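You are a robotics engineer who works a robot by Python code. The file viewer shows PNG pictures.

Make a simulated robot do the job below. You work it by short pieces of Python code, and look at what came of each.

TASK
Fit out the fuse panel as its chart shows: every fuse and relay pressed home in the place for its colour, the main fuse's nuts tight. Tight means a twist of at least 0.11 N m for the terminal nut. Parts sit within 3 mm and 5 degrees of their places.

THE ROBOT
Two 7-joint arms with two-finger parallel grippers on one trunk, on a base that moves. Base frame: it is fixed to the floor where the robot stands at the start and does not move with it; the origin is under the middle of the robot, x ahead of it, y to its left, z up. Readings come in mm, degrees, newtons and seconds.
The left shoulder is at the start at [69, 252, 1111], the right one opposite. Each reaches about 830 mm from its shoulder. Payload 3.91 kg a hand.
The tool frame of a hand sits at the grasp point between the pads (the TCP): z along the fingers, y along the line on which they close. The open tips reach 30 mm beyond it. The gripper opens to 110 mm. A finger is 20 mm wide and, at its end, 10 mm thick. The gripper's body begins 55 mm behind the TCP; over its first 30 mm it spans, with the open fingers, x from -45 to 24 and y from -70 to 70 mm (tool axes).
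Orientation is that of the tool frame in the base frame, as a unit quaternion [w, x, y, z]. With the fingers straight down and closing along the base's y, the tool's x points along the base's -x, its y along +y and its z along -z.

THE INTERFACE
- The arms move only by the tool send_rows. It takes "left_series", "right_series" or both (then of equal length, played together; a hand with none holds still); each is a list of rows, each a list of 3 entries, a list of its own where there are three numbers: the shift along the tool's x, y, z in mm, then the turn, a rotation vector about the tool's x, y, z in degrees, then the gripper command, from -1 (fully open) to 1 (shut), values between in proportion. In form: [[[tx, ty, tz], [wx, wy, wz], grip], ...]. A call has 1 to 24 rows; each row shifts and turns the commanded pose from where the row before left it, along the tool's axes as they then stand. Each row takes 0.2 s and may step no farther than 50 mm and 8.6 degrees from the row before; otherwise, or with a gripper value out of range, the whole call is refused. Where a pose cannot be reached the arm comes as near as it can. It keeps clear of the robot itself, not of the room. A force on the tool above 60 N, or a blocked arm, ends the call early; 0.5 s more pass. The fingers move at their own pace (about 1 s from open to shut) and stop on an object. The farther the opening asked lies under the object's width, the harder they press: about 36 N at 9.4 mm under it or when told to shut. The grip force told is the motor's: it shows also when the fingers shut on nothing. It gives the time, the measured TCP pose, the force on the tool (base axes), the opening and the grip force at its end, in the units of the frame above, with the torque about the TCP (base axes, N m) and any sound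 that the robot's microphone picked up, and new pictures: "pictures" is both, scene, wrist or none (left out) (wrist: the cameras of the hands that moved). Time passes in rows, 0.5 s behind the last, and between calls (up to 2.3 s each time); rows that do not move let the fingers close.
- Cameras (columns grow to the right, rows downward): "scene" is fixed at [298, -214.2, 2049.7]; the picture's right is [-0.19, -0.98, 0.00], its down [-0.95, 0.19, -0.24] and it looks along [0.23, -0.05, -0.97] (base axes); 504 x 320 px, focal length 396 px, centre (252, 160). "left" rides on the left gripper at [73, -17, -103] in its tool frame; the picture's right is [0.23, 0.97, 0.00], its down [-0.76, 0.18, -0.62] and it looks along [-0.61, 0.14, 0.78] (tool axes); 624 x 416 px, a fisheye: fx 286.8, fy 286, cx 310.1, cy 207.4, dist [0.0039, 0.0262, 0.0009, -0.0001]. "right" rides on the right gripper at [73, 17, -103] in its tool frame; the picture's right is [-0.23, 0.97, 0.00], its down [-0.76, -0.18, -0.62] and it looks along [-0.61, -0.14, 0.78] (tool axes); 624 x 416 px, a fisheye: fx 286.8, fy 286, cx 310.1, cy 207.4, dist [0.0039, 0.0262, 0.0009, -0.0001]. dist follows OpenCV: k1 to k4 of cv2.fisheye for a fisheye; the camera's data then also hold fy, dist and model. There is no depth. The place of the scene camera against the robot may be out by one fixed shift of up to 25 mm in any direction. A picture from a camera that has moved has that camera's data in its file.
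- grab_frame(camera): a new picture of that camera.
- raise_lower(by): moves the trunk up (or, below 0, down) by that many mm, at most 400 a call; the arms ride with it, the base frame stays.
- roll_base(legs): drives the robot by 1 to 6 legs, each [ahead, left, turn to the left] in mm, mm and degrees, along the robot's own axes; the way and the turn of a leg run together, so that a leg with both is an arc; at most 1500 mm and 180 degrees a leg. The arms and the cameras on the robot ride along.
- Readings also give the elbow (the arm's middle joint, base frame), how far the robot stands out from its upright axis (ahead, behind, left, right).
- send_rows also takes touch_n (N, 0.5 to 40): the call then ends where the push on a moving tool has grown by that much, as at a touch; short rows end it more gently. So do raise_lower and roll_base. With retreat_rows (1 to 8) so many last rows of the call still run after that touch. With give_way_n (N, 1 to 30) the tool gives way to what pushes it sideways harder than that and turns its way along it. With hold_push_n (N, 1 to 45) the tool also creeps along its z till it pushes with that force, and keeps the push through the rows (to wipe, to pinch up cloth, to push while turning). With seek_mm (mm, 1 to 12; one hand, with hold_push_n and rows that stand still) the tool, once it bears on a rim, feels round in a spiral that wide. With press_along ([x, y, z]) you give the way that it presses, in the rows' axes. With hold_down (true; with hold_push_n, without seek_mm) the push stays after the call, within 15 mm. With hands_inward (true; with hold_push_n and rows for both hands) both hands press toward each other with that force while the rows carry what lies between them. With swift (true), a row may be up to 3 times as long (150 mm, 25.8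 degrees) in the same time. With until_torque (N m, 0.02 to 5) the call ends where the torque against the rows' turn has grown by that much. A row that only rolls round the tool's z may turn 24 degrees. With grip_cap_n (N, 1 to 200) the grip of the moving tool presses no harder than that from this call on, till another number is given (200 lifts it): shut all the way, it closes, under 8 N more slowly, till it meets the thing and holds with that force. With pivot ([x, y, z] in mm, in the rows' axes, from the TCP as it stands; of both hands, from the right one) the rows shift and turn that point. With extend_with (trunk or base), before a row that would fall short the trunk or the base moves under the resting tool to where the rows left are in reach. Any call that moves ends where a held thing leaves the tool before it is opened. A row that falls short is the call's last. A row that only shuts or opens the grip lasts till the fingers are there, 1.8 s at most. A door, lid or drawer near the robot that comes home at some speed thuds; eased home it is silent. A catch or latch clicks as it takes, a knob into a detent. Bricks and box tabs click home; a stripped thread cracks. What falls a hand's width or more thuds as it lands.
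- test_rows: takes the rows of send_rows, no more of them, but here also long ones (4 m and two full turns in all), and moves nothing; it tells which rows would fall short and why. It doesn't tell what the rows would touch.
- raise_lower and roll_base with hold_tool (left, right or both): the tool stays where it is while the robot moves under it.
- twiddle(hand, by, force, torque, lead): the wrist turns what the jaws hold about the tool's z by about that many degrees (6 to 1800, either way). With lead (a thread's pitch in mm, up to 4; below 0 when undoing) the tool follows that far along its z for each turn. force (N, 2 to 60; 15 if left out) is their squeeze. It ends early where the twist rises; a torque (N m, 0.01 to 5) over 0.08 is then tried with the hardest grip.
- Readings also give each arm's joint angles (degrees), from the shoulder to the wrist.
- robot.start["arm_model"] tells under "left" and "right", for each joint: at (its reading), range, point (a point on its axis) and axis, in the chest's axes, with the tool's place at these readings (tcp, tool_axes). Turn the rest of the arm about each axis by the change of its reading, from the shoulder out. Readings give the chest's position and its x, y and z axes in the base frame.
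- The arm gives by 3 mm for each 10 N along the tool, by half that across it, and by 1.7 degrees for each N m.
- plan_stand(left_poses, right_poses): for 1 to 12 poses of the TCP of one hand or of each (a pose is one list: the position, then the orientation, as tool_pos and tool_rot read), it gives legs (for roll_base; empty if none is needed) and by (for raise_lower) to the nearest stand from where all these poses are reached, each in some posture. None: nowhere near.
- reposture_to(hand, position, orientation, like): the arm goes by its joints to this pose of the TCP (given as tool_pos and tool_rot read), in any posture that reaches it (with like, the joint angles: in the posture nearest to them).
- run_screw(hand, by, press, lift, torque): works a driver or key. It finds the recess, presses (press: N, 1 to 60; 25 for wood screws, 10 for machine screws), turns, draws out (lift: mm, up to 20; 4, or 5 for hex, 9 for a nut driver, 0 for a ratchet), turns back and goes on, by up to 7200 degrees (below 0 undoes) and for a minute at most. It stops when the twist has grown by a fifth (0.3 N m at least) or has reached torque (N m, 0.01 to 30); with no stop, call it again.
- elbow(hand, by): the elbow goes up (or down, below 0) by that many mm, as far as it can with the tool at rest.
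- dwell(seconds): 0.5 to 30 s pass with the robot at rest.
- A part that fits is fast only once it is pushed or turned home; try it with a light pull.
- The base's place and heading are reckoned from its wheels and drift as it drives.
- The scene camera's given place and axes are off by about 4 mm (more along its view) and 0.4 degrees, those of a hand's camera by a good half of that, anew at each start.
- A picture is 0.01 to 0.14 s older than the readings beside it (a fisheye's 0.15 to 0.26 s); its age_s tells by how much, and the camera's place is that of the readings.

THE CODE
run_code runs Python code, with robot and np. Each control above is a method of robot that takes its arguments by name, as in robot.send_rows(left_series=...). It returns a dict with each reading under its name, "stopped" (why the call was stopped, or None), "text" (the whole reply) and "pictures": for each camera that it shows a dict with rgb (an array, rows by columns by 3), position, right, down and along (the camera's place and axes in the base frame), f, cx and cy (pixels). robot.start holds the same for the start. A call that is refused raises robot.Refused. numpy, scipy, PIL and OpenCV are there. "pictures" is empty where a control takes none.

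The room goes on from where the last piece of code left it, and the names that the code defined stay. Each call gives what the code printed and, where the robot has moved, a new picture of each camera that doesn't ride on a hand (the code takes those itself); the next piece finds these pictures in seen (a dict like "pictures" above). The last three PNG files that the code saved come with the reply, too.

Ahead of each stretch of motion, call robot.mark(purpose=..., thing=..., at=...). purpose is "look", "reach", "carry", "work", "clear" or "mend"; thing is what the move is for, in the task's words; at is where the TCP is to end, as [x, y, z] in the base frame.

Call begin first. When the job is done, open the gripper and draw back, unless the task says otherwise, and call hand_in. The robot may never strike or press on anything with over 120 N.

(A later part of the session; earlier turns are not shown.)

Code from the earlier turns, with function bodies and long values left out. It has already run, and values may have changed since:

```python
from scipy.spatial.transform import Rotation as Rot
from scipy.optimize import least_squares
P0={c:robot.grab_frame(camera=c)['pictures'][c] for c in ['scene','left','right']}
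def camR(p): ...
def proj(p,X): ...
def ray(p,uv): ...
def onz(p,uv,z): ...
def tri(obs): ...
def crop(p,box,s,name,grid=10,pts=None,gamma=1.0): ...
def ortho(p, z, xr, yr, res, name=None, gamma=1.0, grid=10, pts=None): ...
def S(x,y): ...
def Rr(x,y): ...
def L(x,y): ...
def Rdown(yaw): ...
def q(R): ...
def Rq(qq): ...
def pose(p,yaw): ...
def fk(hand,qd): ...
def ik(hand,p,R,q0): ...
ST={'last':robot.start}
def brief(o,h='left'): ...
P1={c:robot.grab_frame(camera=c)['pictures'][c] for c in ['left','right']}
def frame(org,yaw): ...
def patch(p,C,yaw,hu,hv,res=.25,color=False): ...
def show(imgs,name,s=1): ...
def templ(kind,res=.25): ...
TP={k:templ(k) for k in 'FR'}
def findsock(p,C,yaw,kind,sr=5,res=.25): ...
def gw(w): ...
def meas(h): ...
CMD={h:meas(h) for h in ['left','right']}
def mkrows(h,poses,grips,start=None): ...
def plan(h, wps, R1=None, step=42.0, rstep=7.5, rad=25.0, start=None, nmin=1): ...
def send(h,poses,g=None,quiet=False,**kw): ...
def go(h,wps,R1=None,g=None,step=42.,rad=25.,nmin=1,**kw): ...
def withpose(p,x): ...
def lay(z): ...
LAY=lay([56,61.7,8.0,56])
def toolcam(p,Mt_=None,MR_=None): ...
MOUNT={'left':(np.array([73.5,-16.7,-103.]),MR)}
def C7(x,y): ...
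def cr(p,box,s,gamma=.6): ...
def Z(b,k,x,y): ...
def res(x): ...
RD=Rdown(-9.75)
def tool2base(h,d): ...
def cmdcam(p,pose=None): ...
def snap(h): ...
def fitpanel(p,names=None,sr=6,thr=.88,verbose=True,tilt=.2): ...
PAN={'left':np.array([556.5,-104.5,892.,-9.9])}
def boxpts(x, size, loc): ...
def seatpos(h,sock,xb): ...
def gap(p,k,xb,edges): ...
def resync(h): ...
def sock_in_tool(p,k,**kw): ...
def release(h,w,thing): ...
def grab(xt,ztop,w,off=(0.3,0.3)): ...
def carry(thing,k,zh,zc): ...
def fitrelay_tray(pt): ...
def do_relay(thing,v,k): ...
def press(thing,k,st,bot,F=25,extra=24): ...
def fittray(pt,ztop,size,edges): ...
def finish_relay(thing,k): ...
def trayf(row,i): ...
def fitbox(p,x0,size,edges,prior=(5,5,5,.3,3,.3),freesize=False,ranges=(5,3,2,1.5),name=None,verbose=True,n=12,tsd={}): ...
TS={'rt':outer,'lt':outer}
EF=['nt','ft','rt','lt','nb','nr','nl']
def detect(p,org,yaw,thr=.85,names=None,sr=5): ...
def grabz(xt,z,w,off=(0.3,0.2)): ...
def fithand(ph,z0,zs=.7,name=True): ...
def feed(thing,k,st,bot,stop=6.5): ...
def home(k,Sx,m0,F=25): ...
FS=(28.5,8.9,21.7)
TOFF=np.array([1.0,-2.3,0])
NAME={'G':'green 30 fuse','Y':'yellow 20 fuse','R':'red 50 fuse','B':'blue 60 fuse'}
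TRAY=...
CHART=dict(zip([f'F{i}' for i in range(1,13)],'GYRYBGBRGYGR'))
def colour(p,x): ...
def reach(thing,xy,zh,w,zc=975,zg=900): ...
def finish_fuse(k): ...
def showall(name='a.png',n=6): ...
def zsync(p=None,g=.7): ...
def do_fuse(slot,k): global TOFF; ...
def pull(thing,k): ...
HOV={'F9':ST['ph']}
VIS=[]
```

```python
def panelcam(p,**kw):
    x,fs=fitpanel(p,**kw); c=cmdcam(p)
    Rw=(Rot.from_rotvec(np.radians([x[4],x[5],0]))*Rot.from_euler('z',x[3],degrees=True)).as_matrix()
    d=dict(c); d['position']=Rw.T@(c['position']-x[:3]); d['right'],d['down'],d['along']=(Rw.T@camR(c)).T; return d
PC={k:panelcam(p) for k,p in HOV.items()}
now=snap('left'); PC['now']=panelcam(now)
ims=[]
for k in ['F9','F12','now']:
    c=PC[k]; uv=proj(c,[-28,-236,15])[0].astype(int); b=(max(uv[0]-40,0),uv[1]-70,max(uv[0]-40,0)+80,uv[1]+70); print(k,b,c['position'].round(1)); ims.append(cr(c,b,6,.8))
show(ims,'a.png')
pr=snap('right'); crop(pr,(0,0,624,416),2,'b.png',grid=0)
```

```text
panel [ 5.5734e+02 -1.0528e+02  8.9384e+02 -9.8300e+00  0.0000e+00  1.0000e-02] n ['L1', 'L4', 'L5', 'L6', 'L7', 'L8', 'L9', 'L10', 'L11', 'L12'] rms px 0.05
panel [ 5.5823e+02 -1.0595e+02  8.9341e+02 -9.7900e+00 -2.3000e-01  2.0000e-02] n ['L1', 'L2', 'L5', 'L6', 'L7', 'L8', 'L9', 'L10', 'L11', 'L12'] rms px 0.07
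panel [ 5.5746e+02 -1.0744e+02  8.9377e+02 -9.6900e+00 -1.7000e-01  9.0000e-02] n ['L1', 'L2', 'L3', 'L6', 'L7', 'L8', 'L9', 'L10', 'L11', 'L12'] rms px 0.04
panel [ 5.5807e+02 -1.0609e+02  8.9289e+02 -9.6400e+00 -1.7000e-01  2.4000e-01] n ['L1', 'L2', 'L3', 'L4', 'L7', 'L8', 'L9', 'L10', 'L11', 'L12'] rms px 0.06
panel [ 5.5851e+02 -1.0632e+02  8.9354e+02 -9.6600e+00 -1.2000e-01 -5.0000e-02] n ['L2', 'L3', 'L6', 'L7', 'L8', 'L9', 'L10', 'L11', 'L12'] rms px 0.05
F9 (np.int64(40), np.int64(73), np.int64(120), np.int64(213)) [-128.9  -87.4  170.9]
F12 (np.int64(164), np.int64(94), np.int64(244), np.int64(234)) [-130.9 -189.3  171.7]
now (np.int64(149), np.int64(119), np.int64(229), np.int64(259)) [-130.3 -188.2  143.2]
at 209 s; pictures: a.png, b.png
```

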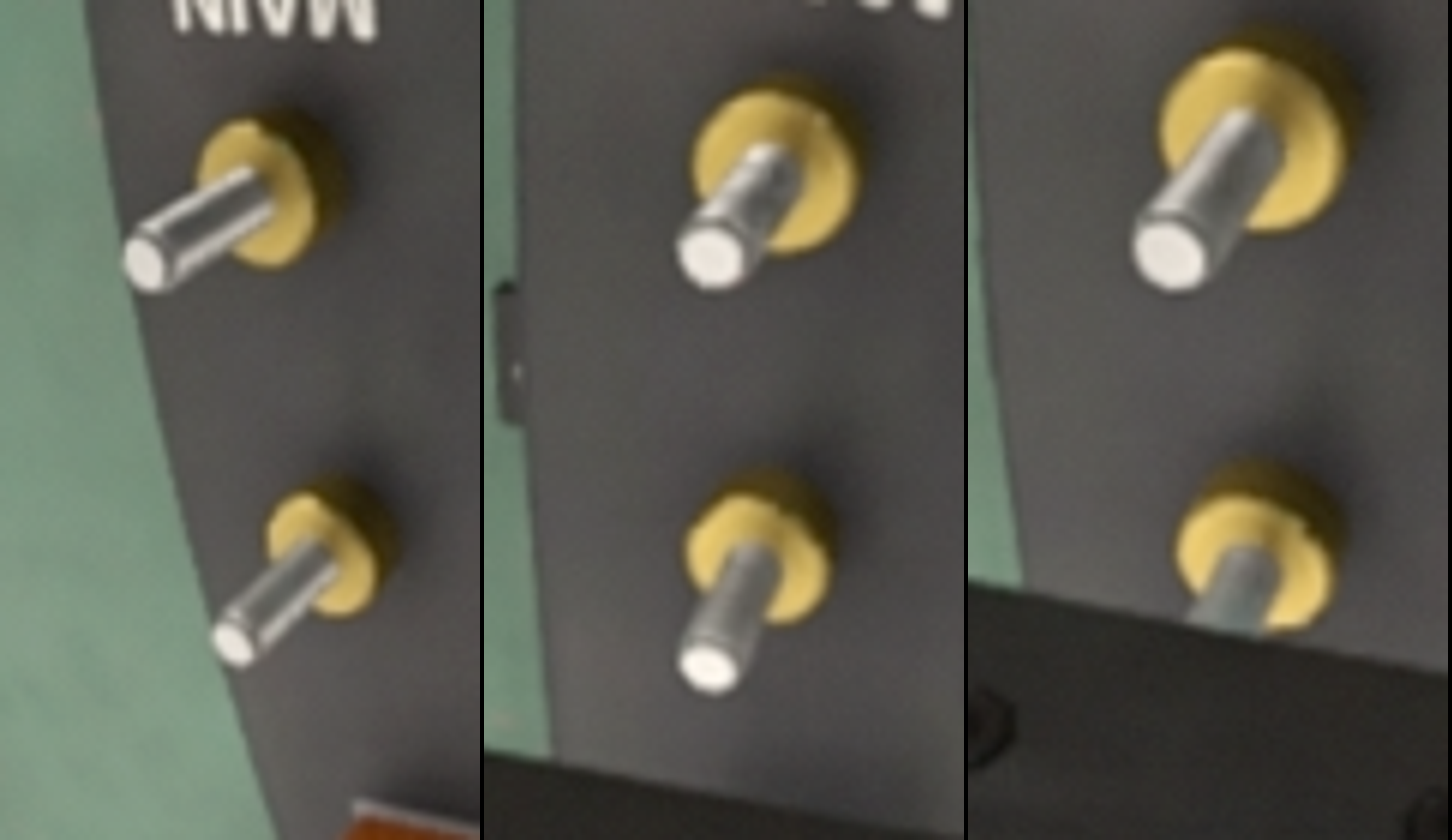

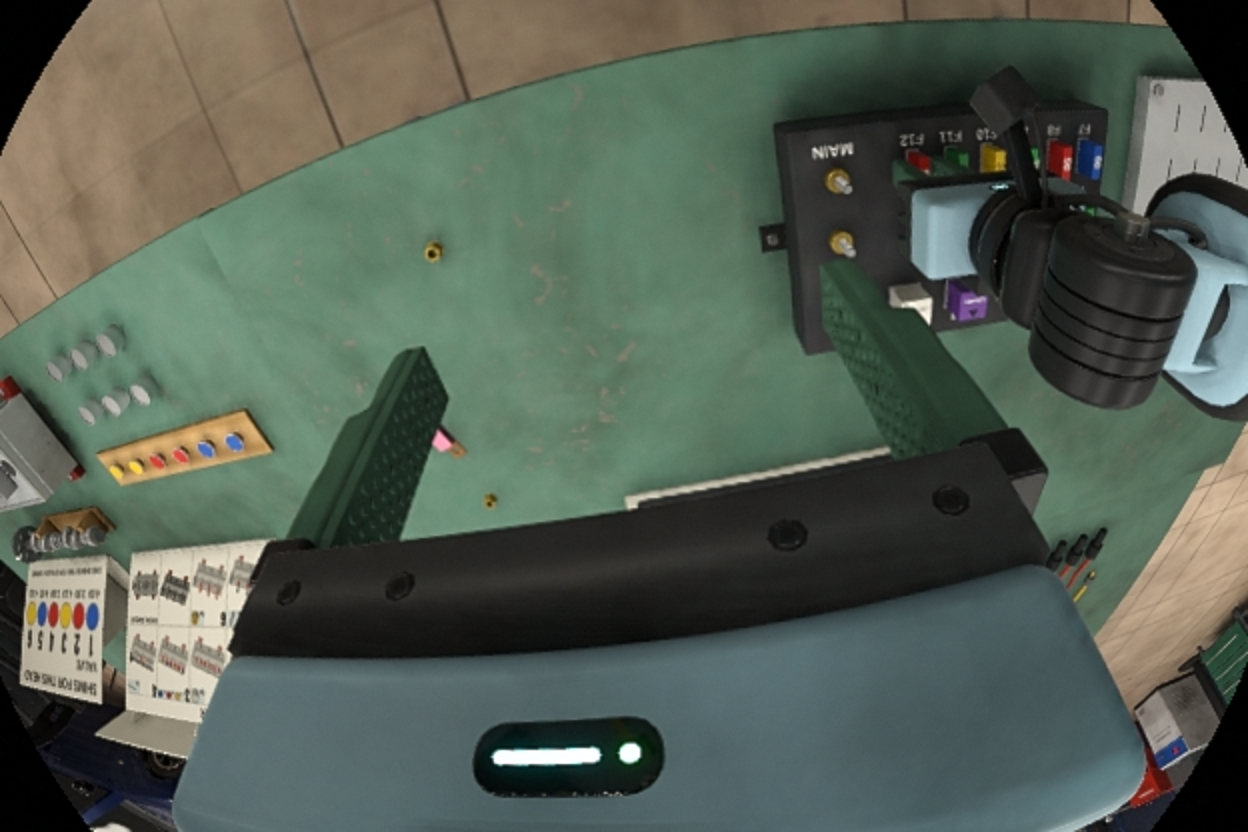

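```python
def U(b,k,x,y): return (b[0]+(x-484*k)/6-.5,b[1]+y/6-.5)
b0,b1,b2=(40,73),(164,94),(149,119)
X1,e=tri([(PC['F9'],U(b0,0,145,264)),(PC['F12'],U(b1,1,713,257)),(PC['now'],U(b2,2,1171,257))]);print('near top',X1.round(2),e)
X2,e=tri([(PC['F9'],U(b0,0,232,644)),(PC['F12'],U(b1,1,709,668))]);print('far top',X2.round(2),e)
X3,e=tri([(PC['F9'],U(b0,0,257,194)),(PC['F12'],U(b1,1,776,171)),(PC['now'],U(b2,2,1252,140))]);print('near collar',X3.round(2),e)
X4,e=tri([(PC['F9'],U(b0,0,322,555)),(PC['F12'],U(b1,1,758,559)),(PC['now'],U(b2,2,1255,563))]);print('far collar',X4.round(2),e)
print('collar dia',np.linalg.norm(onz(PC['now'],U(b2,2,1160,130),X3[2])-onz(PC['now'],U(b2,2,1344,150),X3[2])))
print('stud dia',np.linalg.norm(onz(PC['now'],U(b2,2,1134,243),X1[2]-1)-onz(PC['now'],U(b2,2,1213,262),X1[2]-1)))
c=panelcam(P1['right']) if False else None
for nm,uv in [('nutNear',(433/2,252/2)),('nutFar',(490/2,501/2))]: print(nm,onz(pr,uv,848).round(1))
print(ST['last']['text'])
```

```text
near top [ -54.91 -234.67   27.63] [array([-0.,  0.]), array([0.1, 0.1]), array([-0.1, -0.2])]
far top [  -4.04 -234.82   27.74] [array([-0.,  0.]), array([ 0., -0.])]
near collar [ -55.17 -234.74    6.7 ] [array([ 0. , -0.2]), array([-0. ,  0.2]), array([-0. ,  0.1])]
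far collar [  -4.01 -234.9     6.59] [array([-0. ,  0.1]), array([0.1, 0.2]), array([-0.1, -0.2])]
collar dia 18.16160024909813
stud dia 7.128516713387184
nutNear [ 412.3 -658.4  848. ]
nutFar [ 704.3 -772.8  848. ]
t: 209.4
left_tool_pos: [472.4, -264.9, 932.0]
left_tool_rot: [-0.002, 0.087, 0.996, 0.0]
left_contact_force: [-0.6, -0.7, -0.5]
left_mean force: [-0.11, 0.04, 0.27]
left_moment: [-0.01, -0.03, 0.02]
left_grip_width: 20.7
left_grasp_force: 0.0
left_joint angles: [116.1, 8.5, -86.8, 102.7, -91.5, 93.2, -86.0]
left_elbow: [517.7, 42.4, 1102.8]
right_tool_pos: [377.5, -467.6, 1202.8]
right_tool_rot: [0.0, 0.086, 0.996, 0.001]
right_contact_force: [1.5, -0.1, 0.0]
right_mean force: [0.26, 0.05, -0.34]
right_moment: [0.01, -0.01, 0.0]
right_grip_width: 110.2
right_grasp_force: 0.1
right_joint angles: [19.3, 136.3, 42.8, 115.1, -37.5, 90.7, -132.4]
right_elbow: [124.4, -640.2, 1367.0]
left joints allow a turn about the tool's z of: [80.0, -260.0]
trunk travel left (down, up): [-382.0, 133.0]
robot x, y, heading: [77.0, -156.5, -9.9]
stands out: [473.0, 297.0, 326.0, 547.0]
chest position: [125.9, -167.1, 1127.1]
chest axes: [[0.8664, -0.1505, -0.4761], [0.1711, 0.9853, 0.0], [0.4691, -0.0815, 0.8794]]
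at 209 s; pictures: none, as the robot has not moved
```

```python
STUD={'near':np.array([-55.0,-234.75,27.7]),'far':np.array([-4.0,-234.85,27.7])}; COLLAR=6.6
robot.mark(purpose='clear',thing='left hand away from the panel',at=[481,67,1035])
P_=CMD['left'][0]
ps=plan('left',[[P_[0],P_[1],995],[481,67,1035]],RD,step=45,rad=35)
o=send('left',ps)
robot.mark(purpose='reach',thing='main fuse',at=[596,-772,940])
o=robot.roll_base(legs=[[65,-165,0]]); ST['last']=o; print(o['text'])
CMD['left']=meas('left'); CMD['right']=meas('right')
pr=snap('right'); crop(pr,(0,0,624,416),2,'b.png',grid=0)
pl=snap('left'); crop(pl,(0,0,624,416),2,'a.png',grid=0)
```

```text
t 212.0 stop: None pos [479.8, 67.7, 1038.0] rv [  0.     0.23 -10.1 ] F [0.4, -0.6, -0.5] M [-0.03, -0.01, -0.01] w 20.7 gf 0.2
    ["left joints allow a turn about the tool's z of: [60.0, -290.0]"]
    meas-cmd [-1.2  0.7  3. ] [ 0.02  0.23 -0.35] q [125.7, 68.1, -72.6, 131.9, -71.7, 105.6, -113.5] chest z 1120.7
t: 214.4
left_tool_pos: [516.0, -105.9, 1038.9]
left_tool_rot: [-0.002, 0.086, 0.996, 0.0]
left_contact_force: [0.6, 0.0, -0.1]
left_moment: [0.0, 0.02, 0.0]
left_grip_width: 20.7
left_grasp_force: 0.3
left_joint angles: [125.7, 67.9, -72.7, 131.8, -71.7, 105.7, -113.3]
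left_elbow: [420.0, 174.7, 1137.2]
right_tool_pos: [414.6, -641.3, 1203.7]
right_tool_rot: [0.0, 0.085, 0.996, 0.0]
right_contact_force: [-0.2, -0.7, 0.2]
right_moment: [0.01, 0.01, 0.03]
right_grip_width: 110.2
right_grasp_force: 0.0
right_joint angles: [20.2, 136.5, 43.2, 114.3, -36.9, 91.7, -132.6]
right_elbow: [161.6, -808.7, 1361.0]
trunk travel left (down, up): [-375.0, 139.0]
robot x, y, heading: [109.3, -328.5, -9.4]
stands out: [409.0, 299.0, 618.0, 546.0]
chest position: [163.8, -339.5, 1121.2]
chest axes: [[0.8623, -0.1475, -0.4845], [0.1688, 0.9856, 0.0003], [0.4775, -0.0821, 0.8748]]
at 214 s; pictures: scene, b.png, a.png
```

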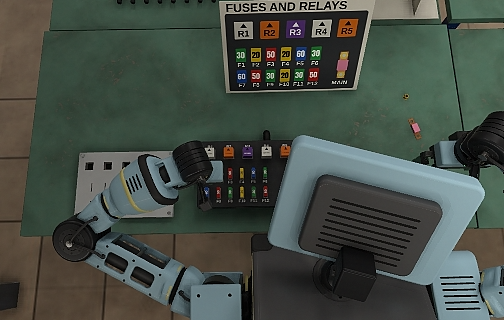

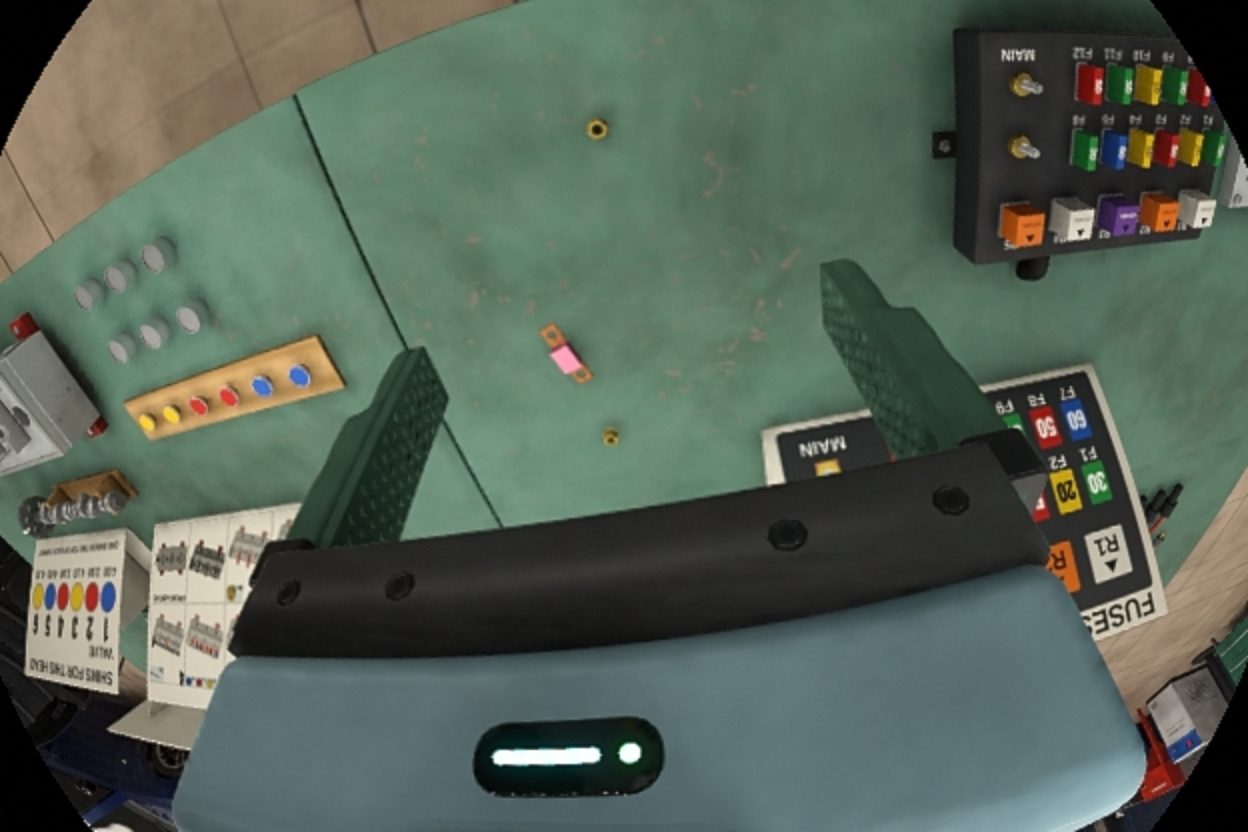

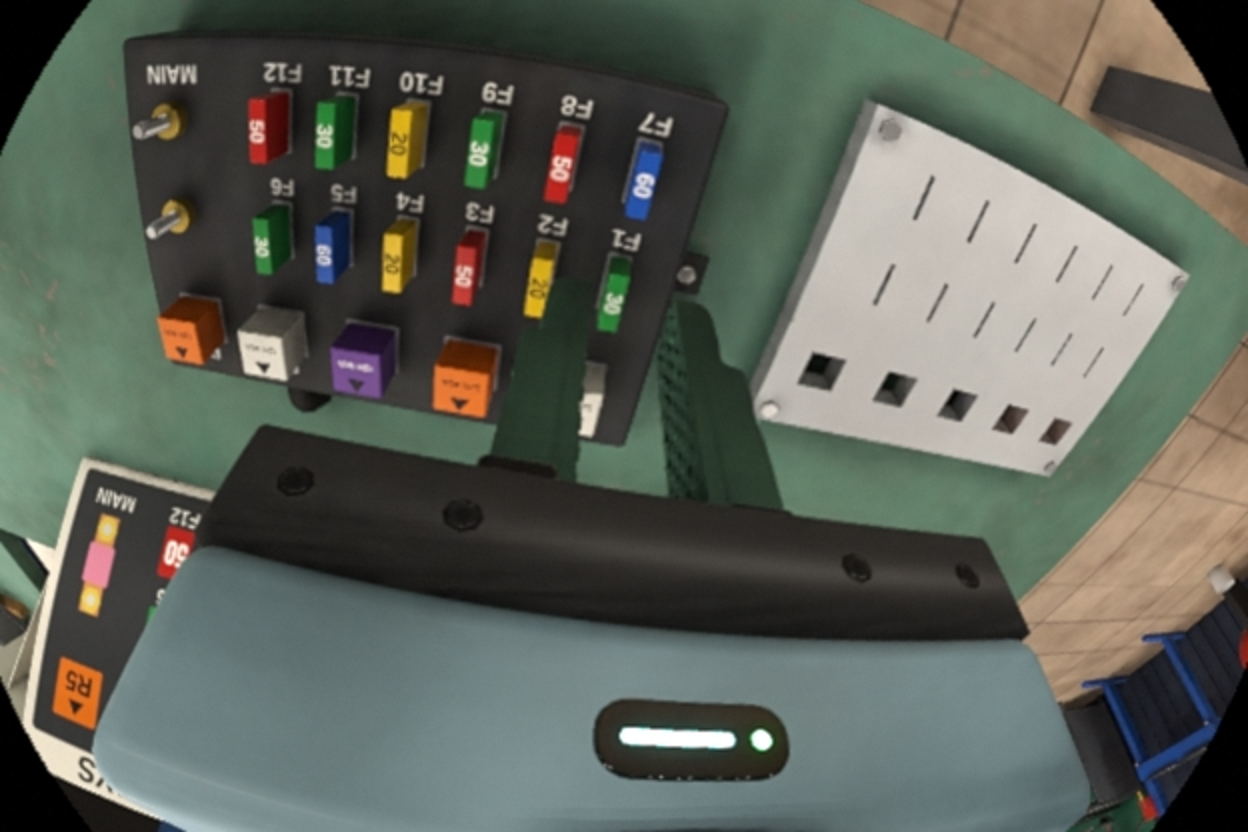

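```python
show([cr(P0['right'],(190,165,230,225),10),cr(pr,(190,165,230,225),10),cr(P1['right'],(400,120,440,180),10),cr(pr,(400,120,440,180),10)],'a.png')
Rs=[P0['right'],P1['right'],pr]
MRr=Rot.from_matrix([p['tR'].T@camR(p) for p in Rs]).mean().as_matrix()
Mtr=np.mean([p['tR'].T@(p['position']-p['tp']) for p in Rs],0); print(Mtr,MRr.T.round(4))
MOUNT['right']=(Mtr,MRr)
ortho(pr,848,(560,730),(-830,-730),.15,'b.png',gamma=.8)
PAN['left']=np.array([557.5,-106,894,-9.7]); r_=fitpanel(pl,sr=10)
```

```text
[  72.48826634   17.59074439 -101.28405438] [[-2.286e-01  9.735e-01  5.000e-04]
 [-7.610e-01 -1.784e-01 -6.237e-01]
 [-6.071e-01 -1.429e-01  7.817e-01]]
panel [ 5.5807e+02 -1.0839e+02  8.9460e+02 -9.8600e+00 -7.0000e-02  3.0000e-02] n ['L1', 'L2', 'L3', 'L4', 'L5', 'L6', 'L7', 'L8', 'L9', 'L10', 'L11', 'L12'] rms px 0.03
at 214 s; pictures: a.png, b.png
```

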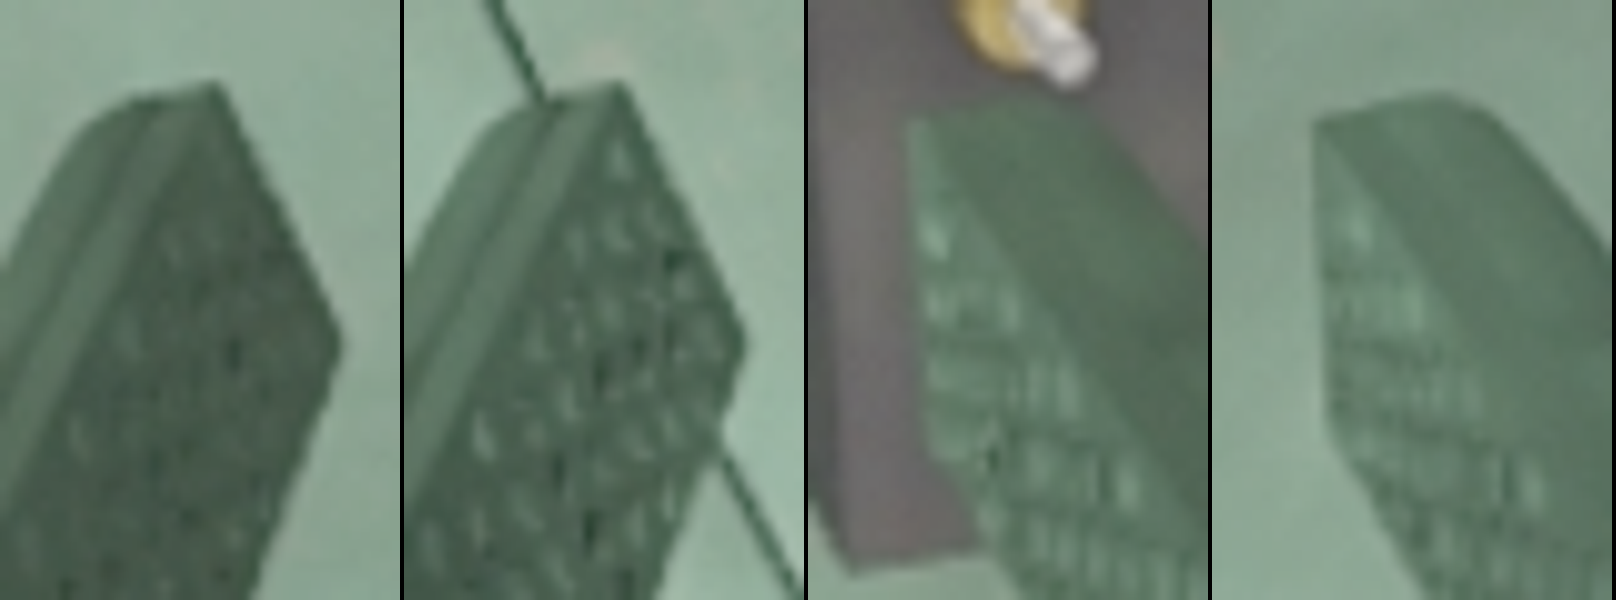

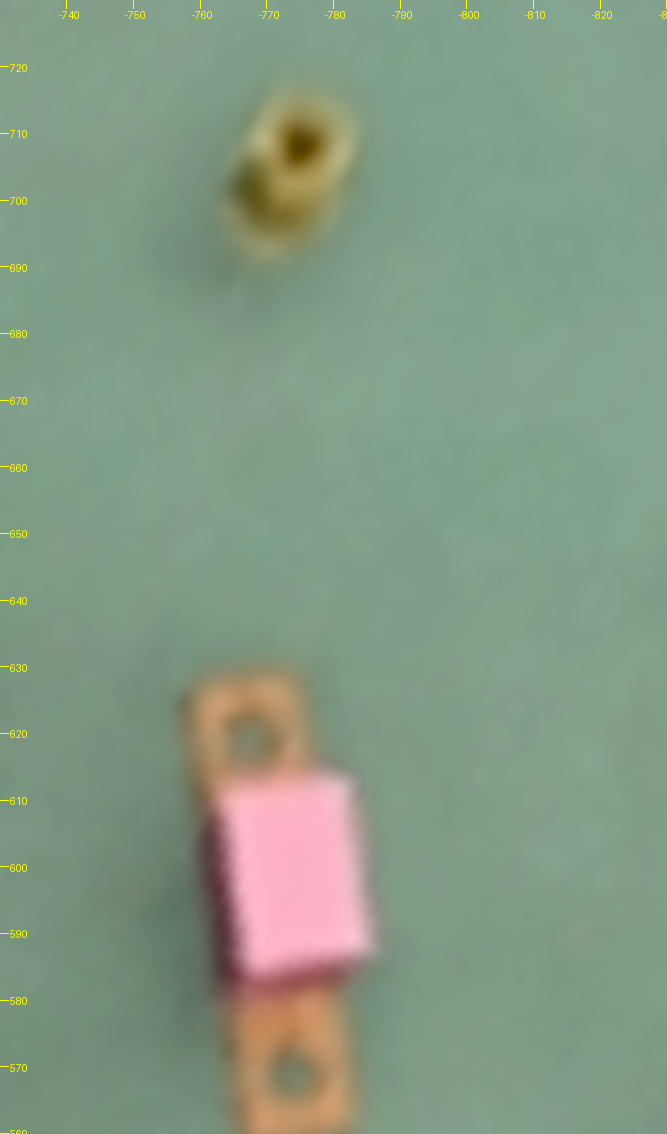

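```python
tipsR=[(110.2,-1,1,Z((190,165),1,622,79)),(110.2,-1,-1,Z((190,165),1,749,345)),(110.2,1,1,Z((400,120),3,1310,123)),(110.2,1,-1,Z((400,120),3,1326,420))]
tc=toolcam(pr)
for w,sy,sx,uv in tipsR: print(w,sy,sx,onz(tc,uv,30).round(2))
def res(x):
    t=toolcam(pr,x[:3],Rot.from_rotvec(np.radians(x[5:8])).as_matrix()@MRr)
    return np.r_[np.concatenate([(proj(t,[sx*x[3],sy*(w/2+x[4]),30])[0]-uv)/.3 for w,sy,sx,uv in tipsR]),x[5:8]/.25,(x[4]-1.1)/.2]
o=least_squares(res,np.r_[73,17,-103,9,0,0,0,0]); print(o.x.round(2).tolist(),o.fun.round(1)); xR=o.x
CA=np.array(ST['last']['chest axes']).T; CP=np.array(ST['last']['chest position'])
q0=np.array(ST['last']['right_joint angles'])
for tgt,yw in [((585,-768,985),7.3),((594,-771,878),7.3),((704,-773,878),-9.7),((412,-658,878),-9.7),((463,-330,935),-9.7),((514,-339,935),-9.7)]:
    x,e,mg,el=ik('right',np.array(tgt,float),Rdown(yw).as_matrix(),[120,50,-90,100,-90,85,-140]); print(tgt,x.round(0),round(e,1),round(mg),el.round(0))
q1,_,_,_=ik('right',np.array((585,-768,985.)),Rdown(7.3).as_matrix(),[120,50,-90,100,-90,85,-140])
for t in np.linspace(0,1,9):
    tp,RR,pts=fk('right',q0+(q1-q0)*t); print(round(t,2),(CA@tp+CP).round(0),(CA@RR[:,2]).round(2),(CA@pts[3]+CP).round(0))
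```

```text
110.2 -1 1 [  7.36 -54.18  30.  ]
110.2 -1 -1 [-11.71 -54.39  30.  ]
110.2 1 1 [ 7.11 54.11 30.  ]
110.2 1 -1 [-10.86  54.14  30.  ]
[77.23, 17.98, -106.25, 9.57, 1.1, -0.14, 0.02, 0.04] [ 0.1  1.4 -0.1 -1.6 -0.  -1.2  0.   1.4 -0.6  0.1  0.2 -0. ]
(585, -768, 985) [ 128.   56.  -92.   93.  -84.   95. -160.] 0.0 12 [ 300. -882. 1145.]
(594, -771, 878) [ 116.   55.  -93.   91.  -92.   84. -161.] 0.0 11 [ 307. -879. 1099.]
(704, -773, 878) [ 117.   34.  -94.   55.  -89.   84. -159.] 0.0 13 [ 398. -801. 1097.]
(412, -658, 878) [ 111.   68.  -90.  138.  -98.   87. -110.] 0.0 6 [ 235. -910. 1089.]
(463, -330, 935) [129.   3. -96. 110. -83.  82. -74.] 0.0 26 [ 465. -636. 1164.]
(514, -339, 935) [128.   4. -96. 101. -82.  83. -84.] 0.0 27 [ 465. -642. 1160.]
0.0 [ 415. -639. 1203.] [-0. -0. -1.] [ 162. -812. 1361.]
0.12 [ 409. -734. 1210.] [ 0.12  0.08 -0.99] [ 104. -849. 1321.]
0.25 [ 397. -811. 1186.] [ 0.21  0.16 -0.96] [  69. -879. 1265.]
0.38 [ 398. -859. 1138.] [ 0.25  0.26 -0.93] [  63. -903. 1203.]
0.5 [ 420. -873. 1080.] [ 0.24  0.34 -0.91] [  85. -919. 1148.]
0.62 [ 458. -859. 1030.] [ 0.18  0.39 -0.9 ] [ 129. -925. 1109.]
0.75 [ 504. -825.  996.] [ 0.1   0.36 -0.93] [ 188. -921. 1095.]
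0.88 [ 548. -790.  980.] [ 0.03  0.23 -0.97] [ 248. -906. 1107.]
1.0 [ 585. -768.  985.] [ 0.  0. -1.] [ 300. -882. 1145.]
at 214 s; pictures: none, as the robot has not moved
```

```python
MOUNT['right']=(np.array([77.0,18.0,-106.0]),Rot.from_rotvec(np.radians(xR[5:8])).as_matrix()@MRr)
RM=Rdown(7.3)
robot.mark(purpose='reach',thing='main fuse',at=[594,-771,878])
o=robot.reposture_to(hand='right',position=[585,-768,985],orientation=q(RM),like=q1.round(1).tolist()); brief(o,'right'); print(o['right_joint angles'])
CMD['right']=(np.array([585.,-768,985]),RM)
pm0=snap('right')
ps=plan('right',[[594,-771,945],[594,-771,915]],RM,step=30); ps+=[ps[-1]]*2
o=send('right',ps,gw(36))
pm=snap('right'); crop(pm,(0,0,624,416),2,'a.png',grid=0); crop(pm,(240,60,380,230),6,'b.png',gamma=.8); crop(pm0,(240,40,380,230),6,'c.png',gamma=.8)
```

```text
t 219.3 stop: None pos [585.3, -769.0, 984.6] rv [-0.11  0.    7.34] F [0.0, 0.0, -0.3] M [-0.02, 0.01, 0.01] w 110.2 gf 0.2
[125.7, 55.9, -88.6, 92.6, -85.8, 96.9, -160.0]
t 220.7 stop: None pos [593.8, -771.2, 913.8] rv [-0.23  0.11  7.22] F [0.5, -0.1, 0.1] M [0.01, -0.01, 0.02] w 36.4 gf 0.0
    ["right joints allow a turn about the tool's z of: [330.0, -10.0]"]
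    meas-cmd [-0.2 -0.2 -1.2] [-0.24  0.1  -0.08] q [118.3, 55.2, -90.3, 91.1, -90.4, 89.4, -161.1] chest z 1121.3
at 221 s; pictures: scene, a.png, b.png, c.png
```

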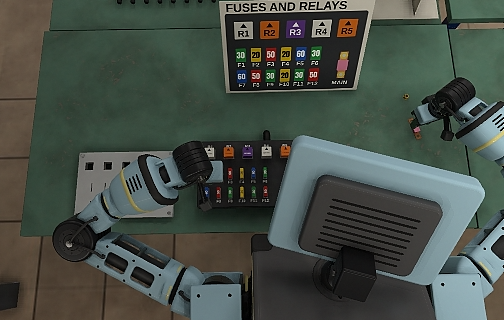

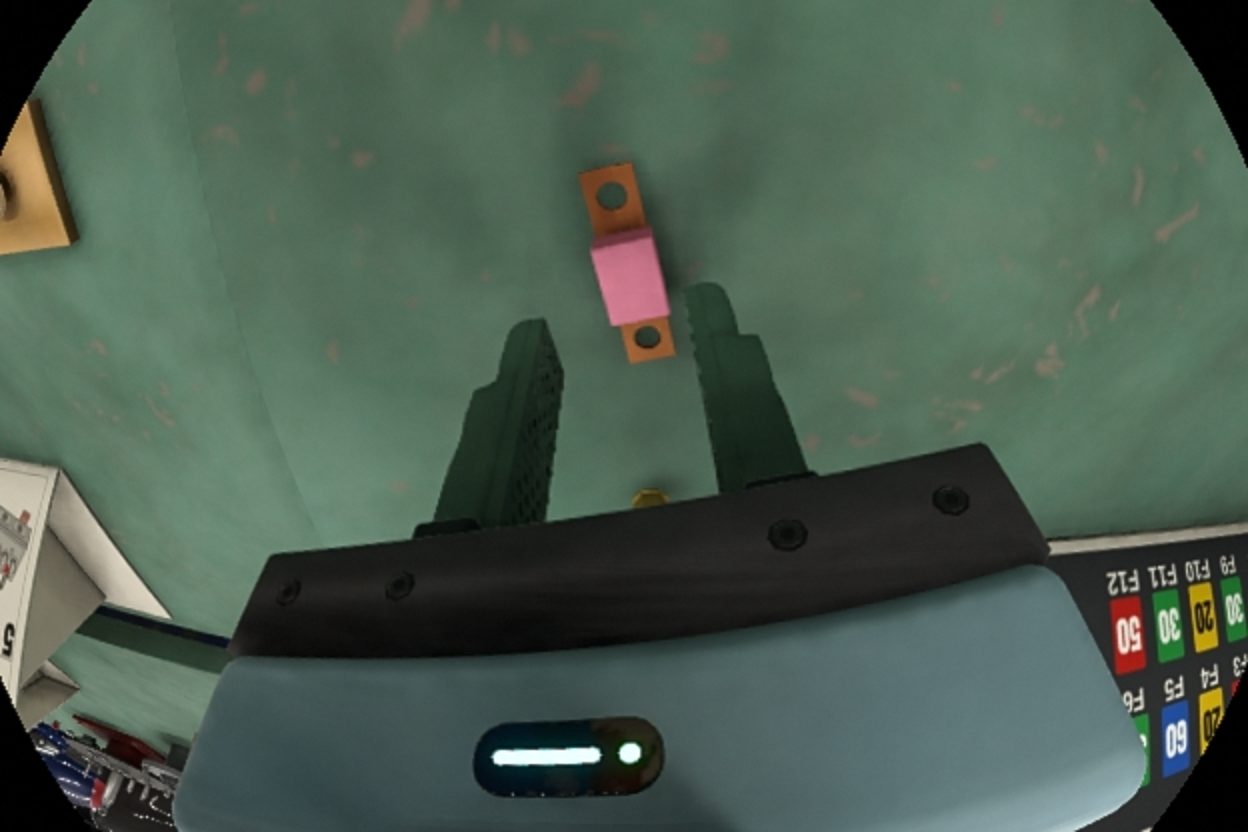

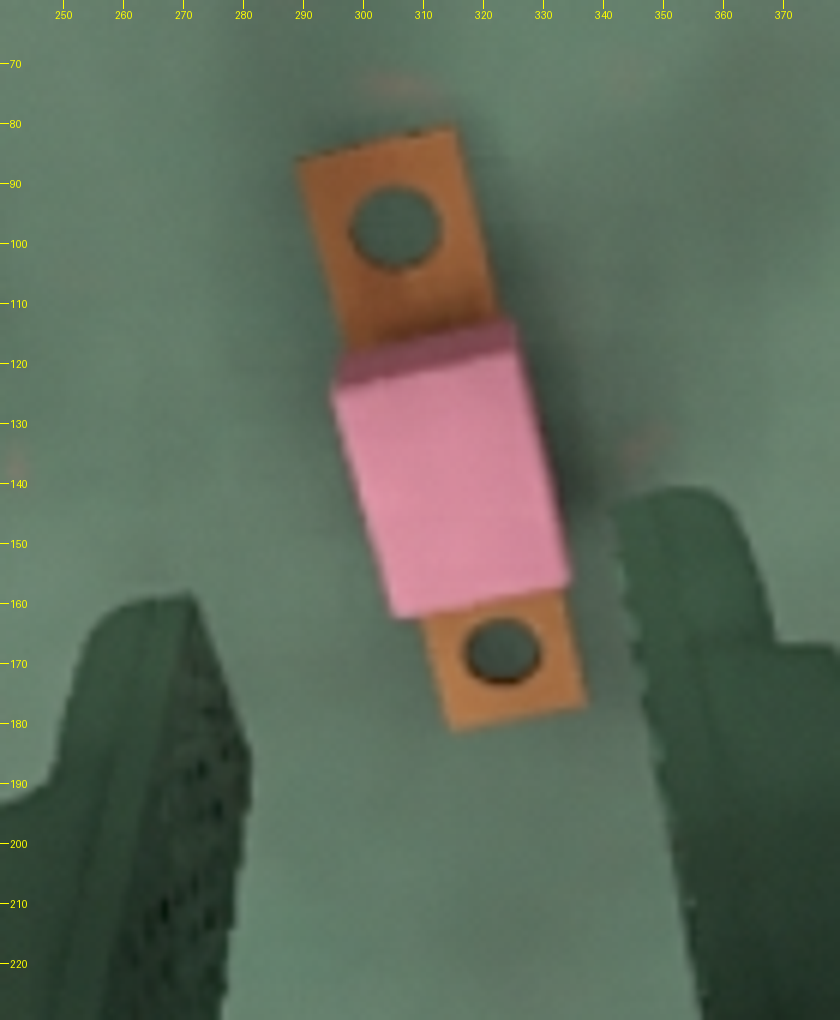

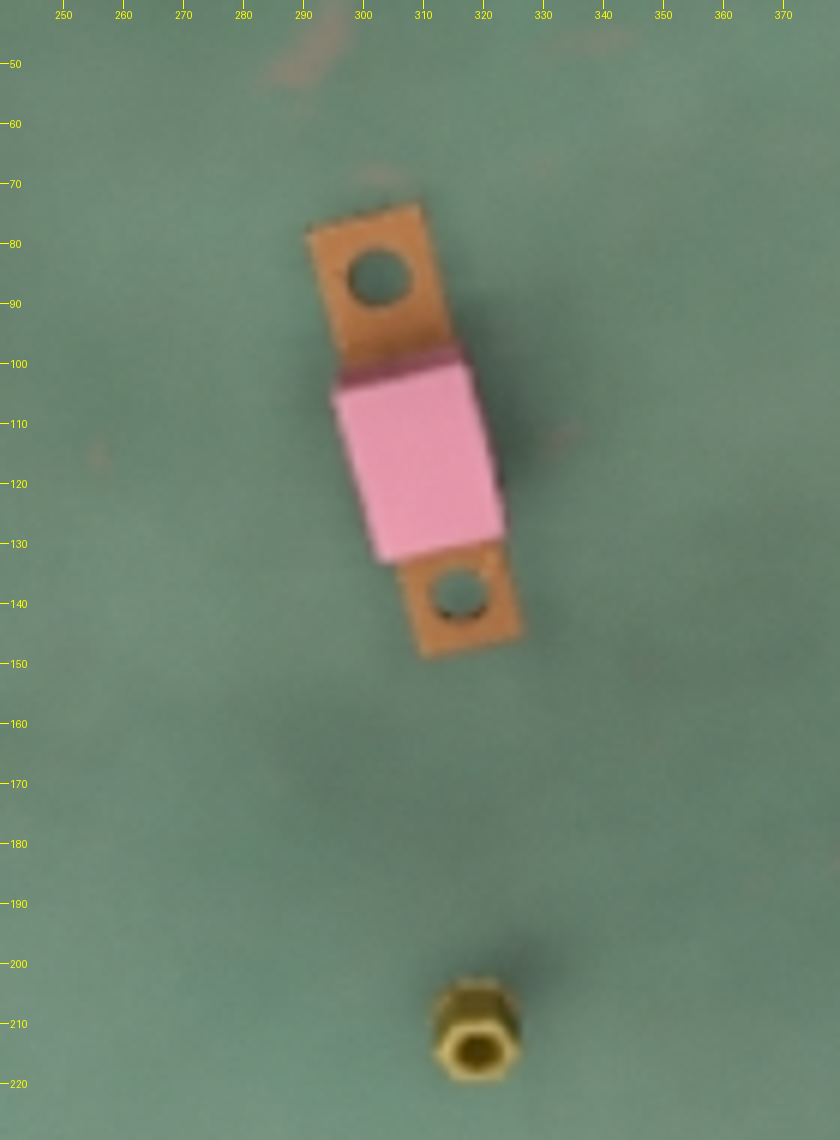

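```python
def C6(x,y,b=(240,60)): return (b[0]+x/6-.5,b[1]+y/6-.5)
tipsR2=tipsR+[(36.4,-1,1,C6(192,592)),(36.4,-1,-1,C6(253,757)),(36.4,1,1,C6(609,507))]
def res(x):
    t=toolcam(pr,x[:3],Rot.from_rotvec(np.radians(x[5:8])).as_matrix()@MRr)
    return np.r_[np.concatenate([(proj(t,[sx*x[3],sy*(w/2+x[4]),30])[0]-uv)/.3 for w,sy,sx,uv in tipsR2]),x[5:8]/.25]
o=least_squares(res,np.r_[73,17,-103,9,0,0,0,0]); print(o.x.round(2).tolist(),o.fun.round(1))
tc=toolcam(pm)
h1,h2=C6(395,227),C6(502,651)
from scipy.optimize import brentq
zt=brentq(lambda z:np.linalg.norm(onz(tc,h1,z)-onz(tc,h2,z))-51,30,100); A,B=onz(tc,h1,zt),onz(tc,h2,zt); print('tab z',zt,A.round(2),B.round(2),'mid',((A+B)/2).round(2),'yaw',np.degrees(np.arctan2((A-B)[1],(A-B)[0])))
print('hole dia',np.linalg.norm(onz(tc,C6(349,233),zt)-onz(tc,C6(442,220),zt)))
print('tab corners',[onz(tc,C6(*c),zt).round(1) for c in [(295,161),(457,125),(588,707),(451,732)]])
top=[C6(331,393),C6(518,350),C6(572,584),C6(394,620)]
for dz in (6,8,10,12):
    X=np.array([onz(tc,c,zt-dz) for c in top]); print(dz,X.mean(0).round(2),np.linalg.norm(X-np.roll(X,1,0),axis=1).round(1))
print('body foot',onz(tc,C6(342,356),zt).round(1),onz(tc,C6(512,319),zt).round(1))
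c0=cmdcam(pm0); c1=cmdcam(pm)
X,e=tri([(c0,C6(379,277,(240,40))),(c1,h1)]); print(X,e, 'tab z in base', 915-zt)
# nut in the upper picture
for z in (853,857,861): print(z,onz(c0,C6(477,1051,(240,40)),z).round(1),np.linalg.norm(onz(c0,C6(433,1054,(240,40)),z)-onz(c0,C6(521,1047,(240,40)),z)).round(1))
```

```text
[76.61, 18.13, -105.08, 9.4, 0.65, -0.04, -0.01, 0.05] [ 0.1  1.4 -0.5 -2.5 -0.1 -0.8 -0.1  0.9  0.8  0.3 -0.2  1.6 -0.  -1.
 -0.2 -0.   0.2]
tab z 61.72006864533908 [29.19  4.15 61.72] [-21.81   4.14  61.72] mid [ 3.69  4.14 61.72] yaw 0.002083798522064167
hole dia 9.319421313430599
tab corners [array([38.3, -3.7, 61.7]), array([38.1, 12.5, 61.7]), array([-31.4,  12.3,  61.7]), array([-31.2,  -3.9,  61.7])]
6 [ 1.87  3.87 55.72] [27.2 19.2 27.4 19.5]
8 [ 2.8   4.04 53.72] [26.8 18.9 27.1 19.3]
10 [ 3.73  4.22 51.72] [26.5 18.7 26.7 19. ]
12 [ 4.66  4.39 49.72] [26.2 18.5 26.4 18.8]
body foot [16.9 -4.4 61.7] [16.9 13.4 61.7]
[ 569.97642478 -772.1018001   834.94348326] [array([ 0.7, -0.2]), array([-1. ,  0.2])] tab z in base 853.2799313546609
853 [ 706.  -770.6  853. ] 16.0
857 [ 702.6 -770.4  857. ] 15.7
861 [ 699.3 -770.3  861. ] 15.4
at 221 s; pictures: none, as the robot has not moved
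```

```python
MOUNT['right']=(np.array([76.7,18.1,-105.4]),Rot.from_rotvec(np.radians([-.07,0,.05])).as_matrix()@MRr)
LAY['LM']=(-83.5,-235.); TP['LM']=(patch(PC['F12'],(-83.5,-235,0),0,7,19).astype(np.float32),7,19)
for i in (10,11,12):
    u,v=LAY[f'L{i}']; TP[f'L{i}']=(patch(PC['F12'] if i>10 else PC['F11'],(u,v,0),0,6.5,11).astype(np.float32),6.5,11)
show([TP[k][0] for k in('LM','L10','L11','L12')],'c.png')
PAN['right']=np.array([558.,-108.4,894.5,-9.8])
T=tool2base('right',[3.4,4.25,29.2])
robot.mark(purpose='reach',thing='main fuse',at=T.tolist())
ps=plan('right',[T+[0,0,15],T],RM,step=16,nmin=3,rad=8)
o=send('right',ps+[ps[-1]],gw(32))
o=send('right',[CMD['right']],1.0)
pg=snap('right')
assert 16.5<o['right_grip_width']<20
RP=Rdown(-9.8)
pf=frame(PAN['right'][:3],PAN['right'][3]); M=pf(-29.5,-234.8,0)
robot.mark(purpose='carry',thing='main fuse to its studs',at=[M[0],M[1],934])
P_=CMD['right'][0]
ps=plan('right',[[P_[0],P_[1],950],[M[0],M[1]-60,985],[M[0],M[1],985],[M[0],M[1],968]],RP,step=42,rad=40); ps+=[ps[-1]]*2
o=send('right',ps)
ph=snap('right'); crop(ph,(0,0,624,416),2,'a.png',grid=0); crop(ph,(240,50,400,250),5,'b.png',gamma=.8)
r_=fitpanel(ph,sr=8)
```

```text
t 221.7 stop: None pos [590.0, -767.2, 887.5] rv [-0.23  0.11  7.22] F [0.6, 0.7, -0.9] M [0.02, 0.04, 0.01] w 32.2 gf 0.0
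    ["right joints allow a turn about the tool's z of: [330.0, -10.0]"]
    meas-cmd [-0.09  0.02  1.7 ] [-0.24  0.1  -0.08] q [117.2, 55.5, -93.1, 92.4, -91.2, 85.6, -160.0] chest z 1120.7
t 222.5 stop: None pos [590.0, -767.4, 887.4] rv [-0.23  0.    7.22] F [0.5, 0.9, 0.0] M [0.02, 0.0, -0.01] w 17.7 gf 36.2
    ["right joints allow a turn about the tool's z of: [330.0, -10.0]"]
    meas-cmd [-0.09 -0.18  1.6 ] [-0.23 -0.01 -0.08] q [117.2, 55.5, -93.1, 92.3, -91.2, 85.6, -160.0] chest z 1120.7
t 226.3 stop: None pos [489.0, -334.2, 967.2] rv [ 0.23  0.   -9.52] F [0.1, -0.4, -0.1] M [-0.01, -0.02, 0.0] w 17.7 gf 36.1
    ["right joints allow a turn about the tool's z of: [270.0, -90.0]"]
    meas-cmd [ 0.03  0.55 -0.8 ] [ 0.23 -0.02  0.28] q [127.8, 4.5, -89.1, 105.1, -81.4, 89.1, -79.5] chest z 1115.8
panel [ 5.5809e+02 -1.0598e+02  8.9501e+02 -1.0000e+01 -6.0000e-02 -1.0000e-02] n ['L1', 'L2', 'L3', 'L4', 'L5', 'L8', 'L9', 'L10', 'L11', 'L12', 'LM'] rms px 0.03
at 226 s; pictures: scene, c.png, a.png, b.png
```

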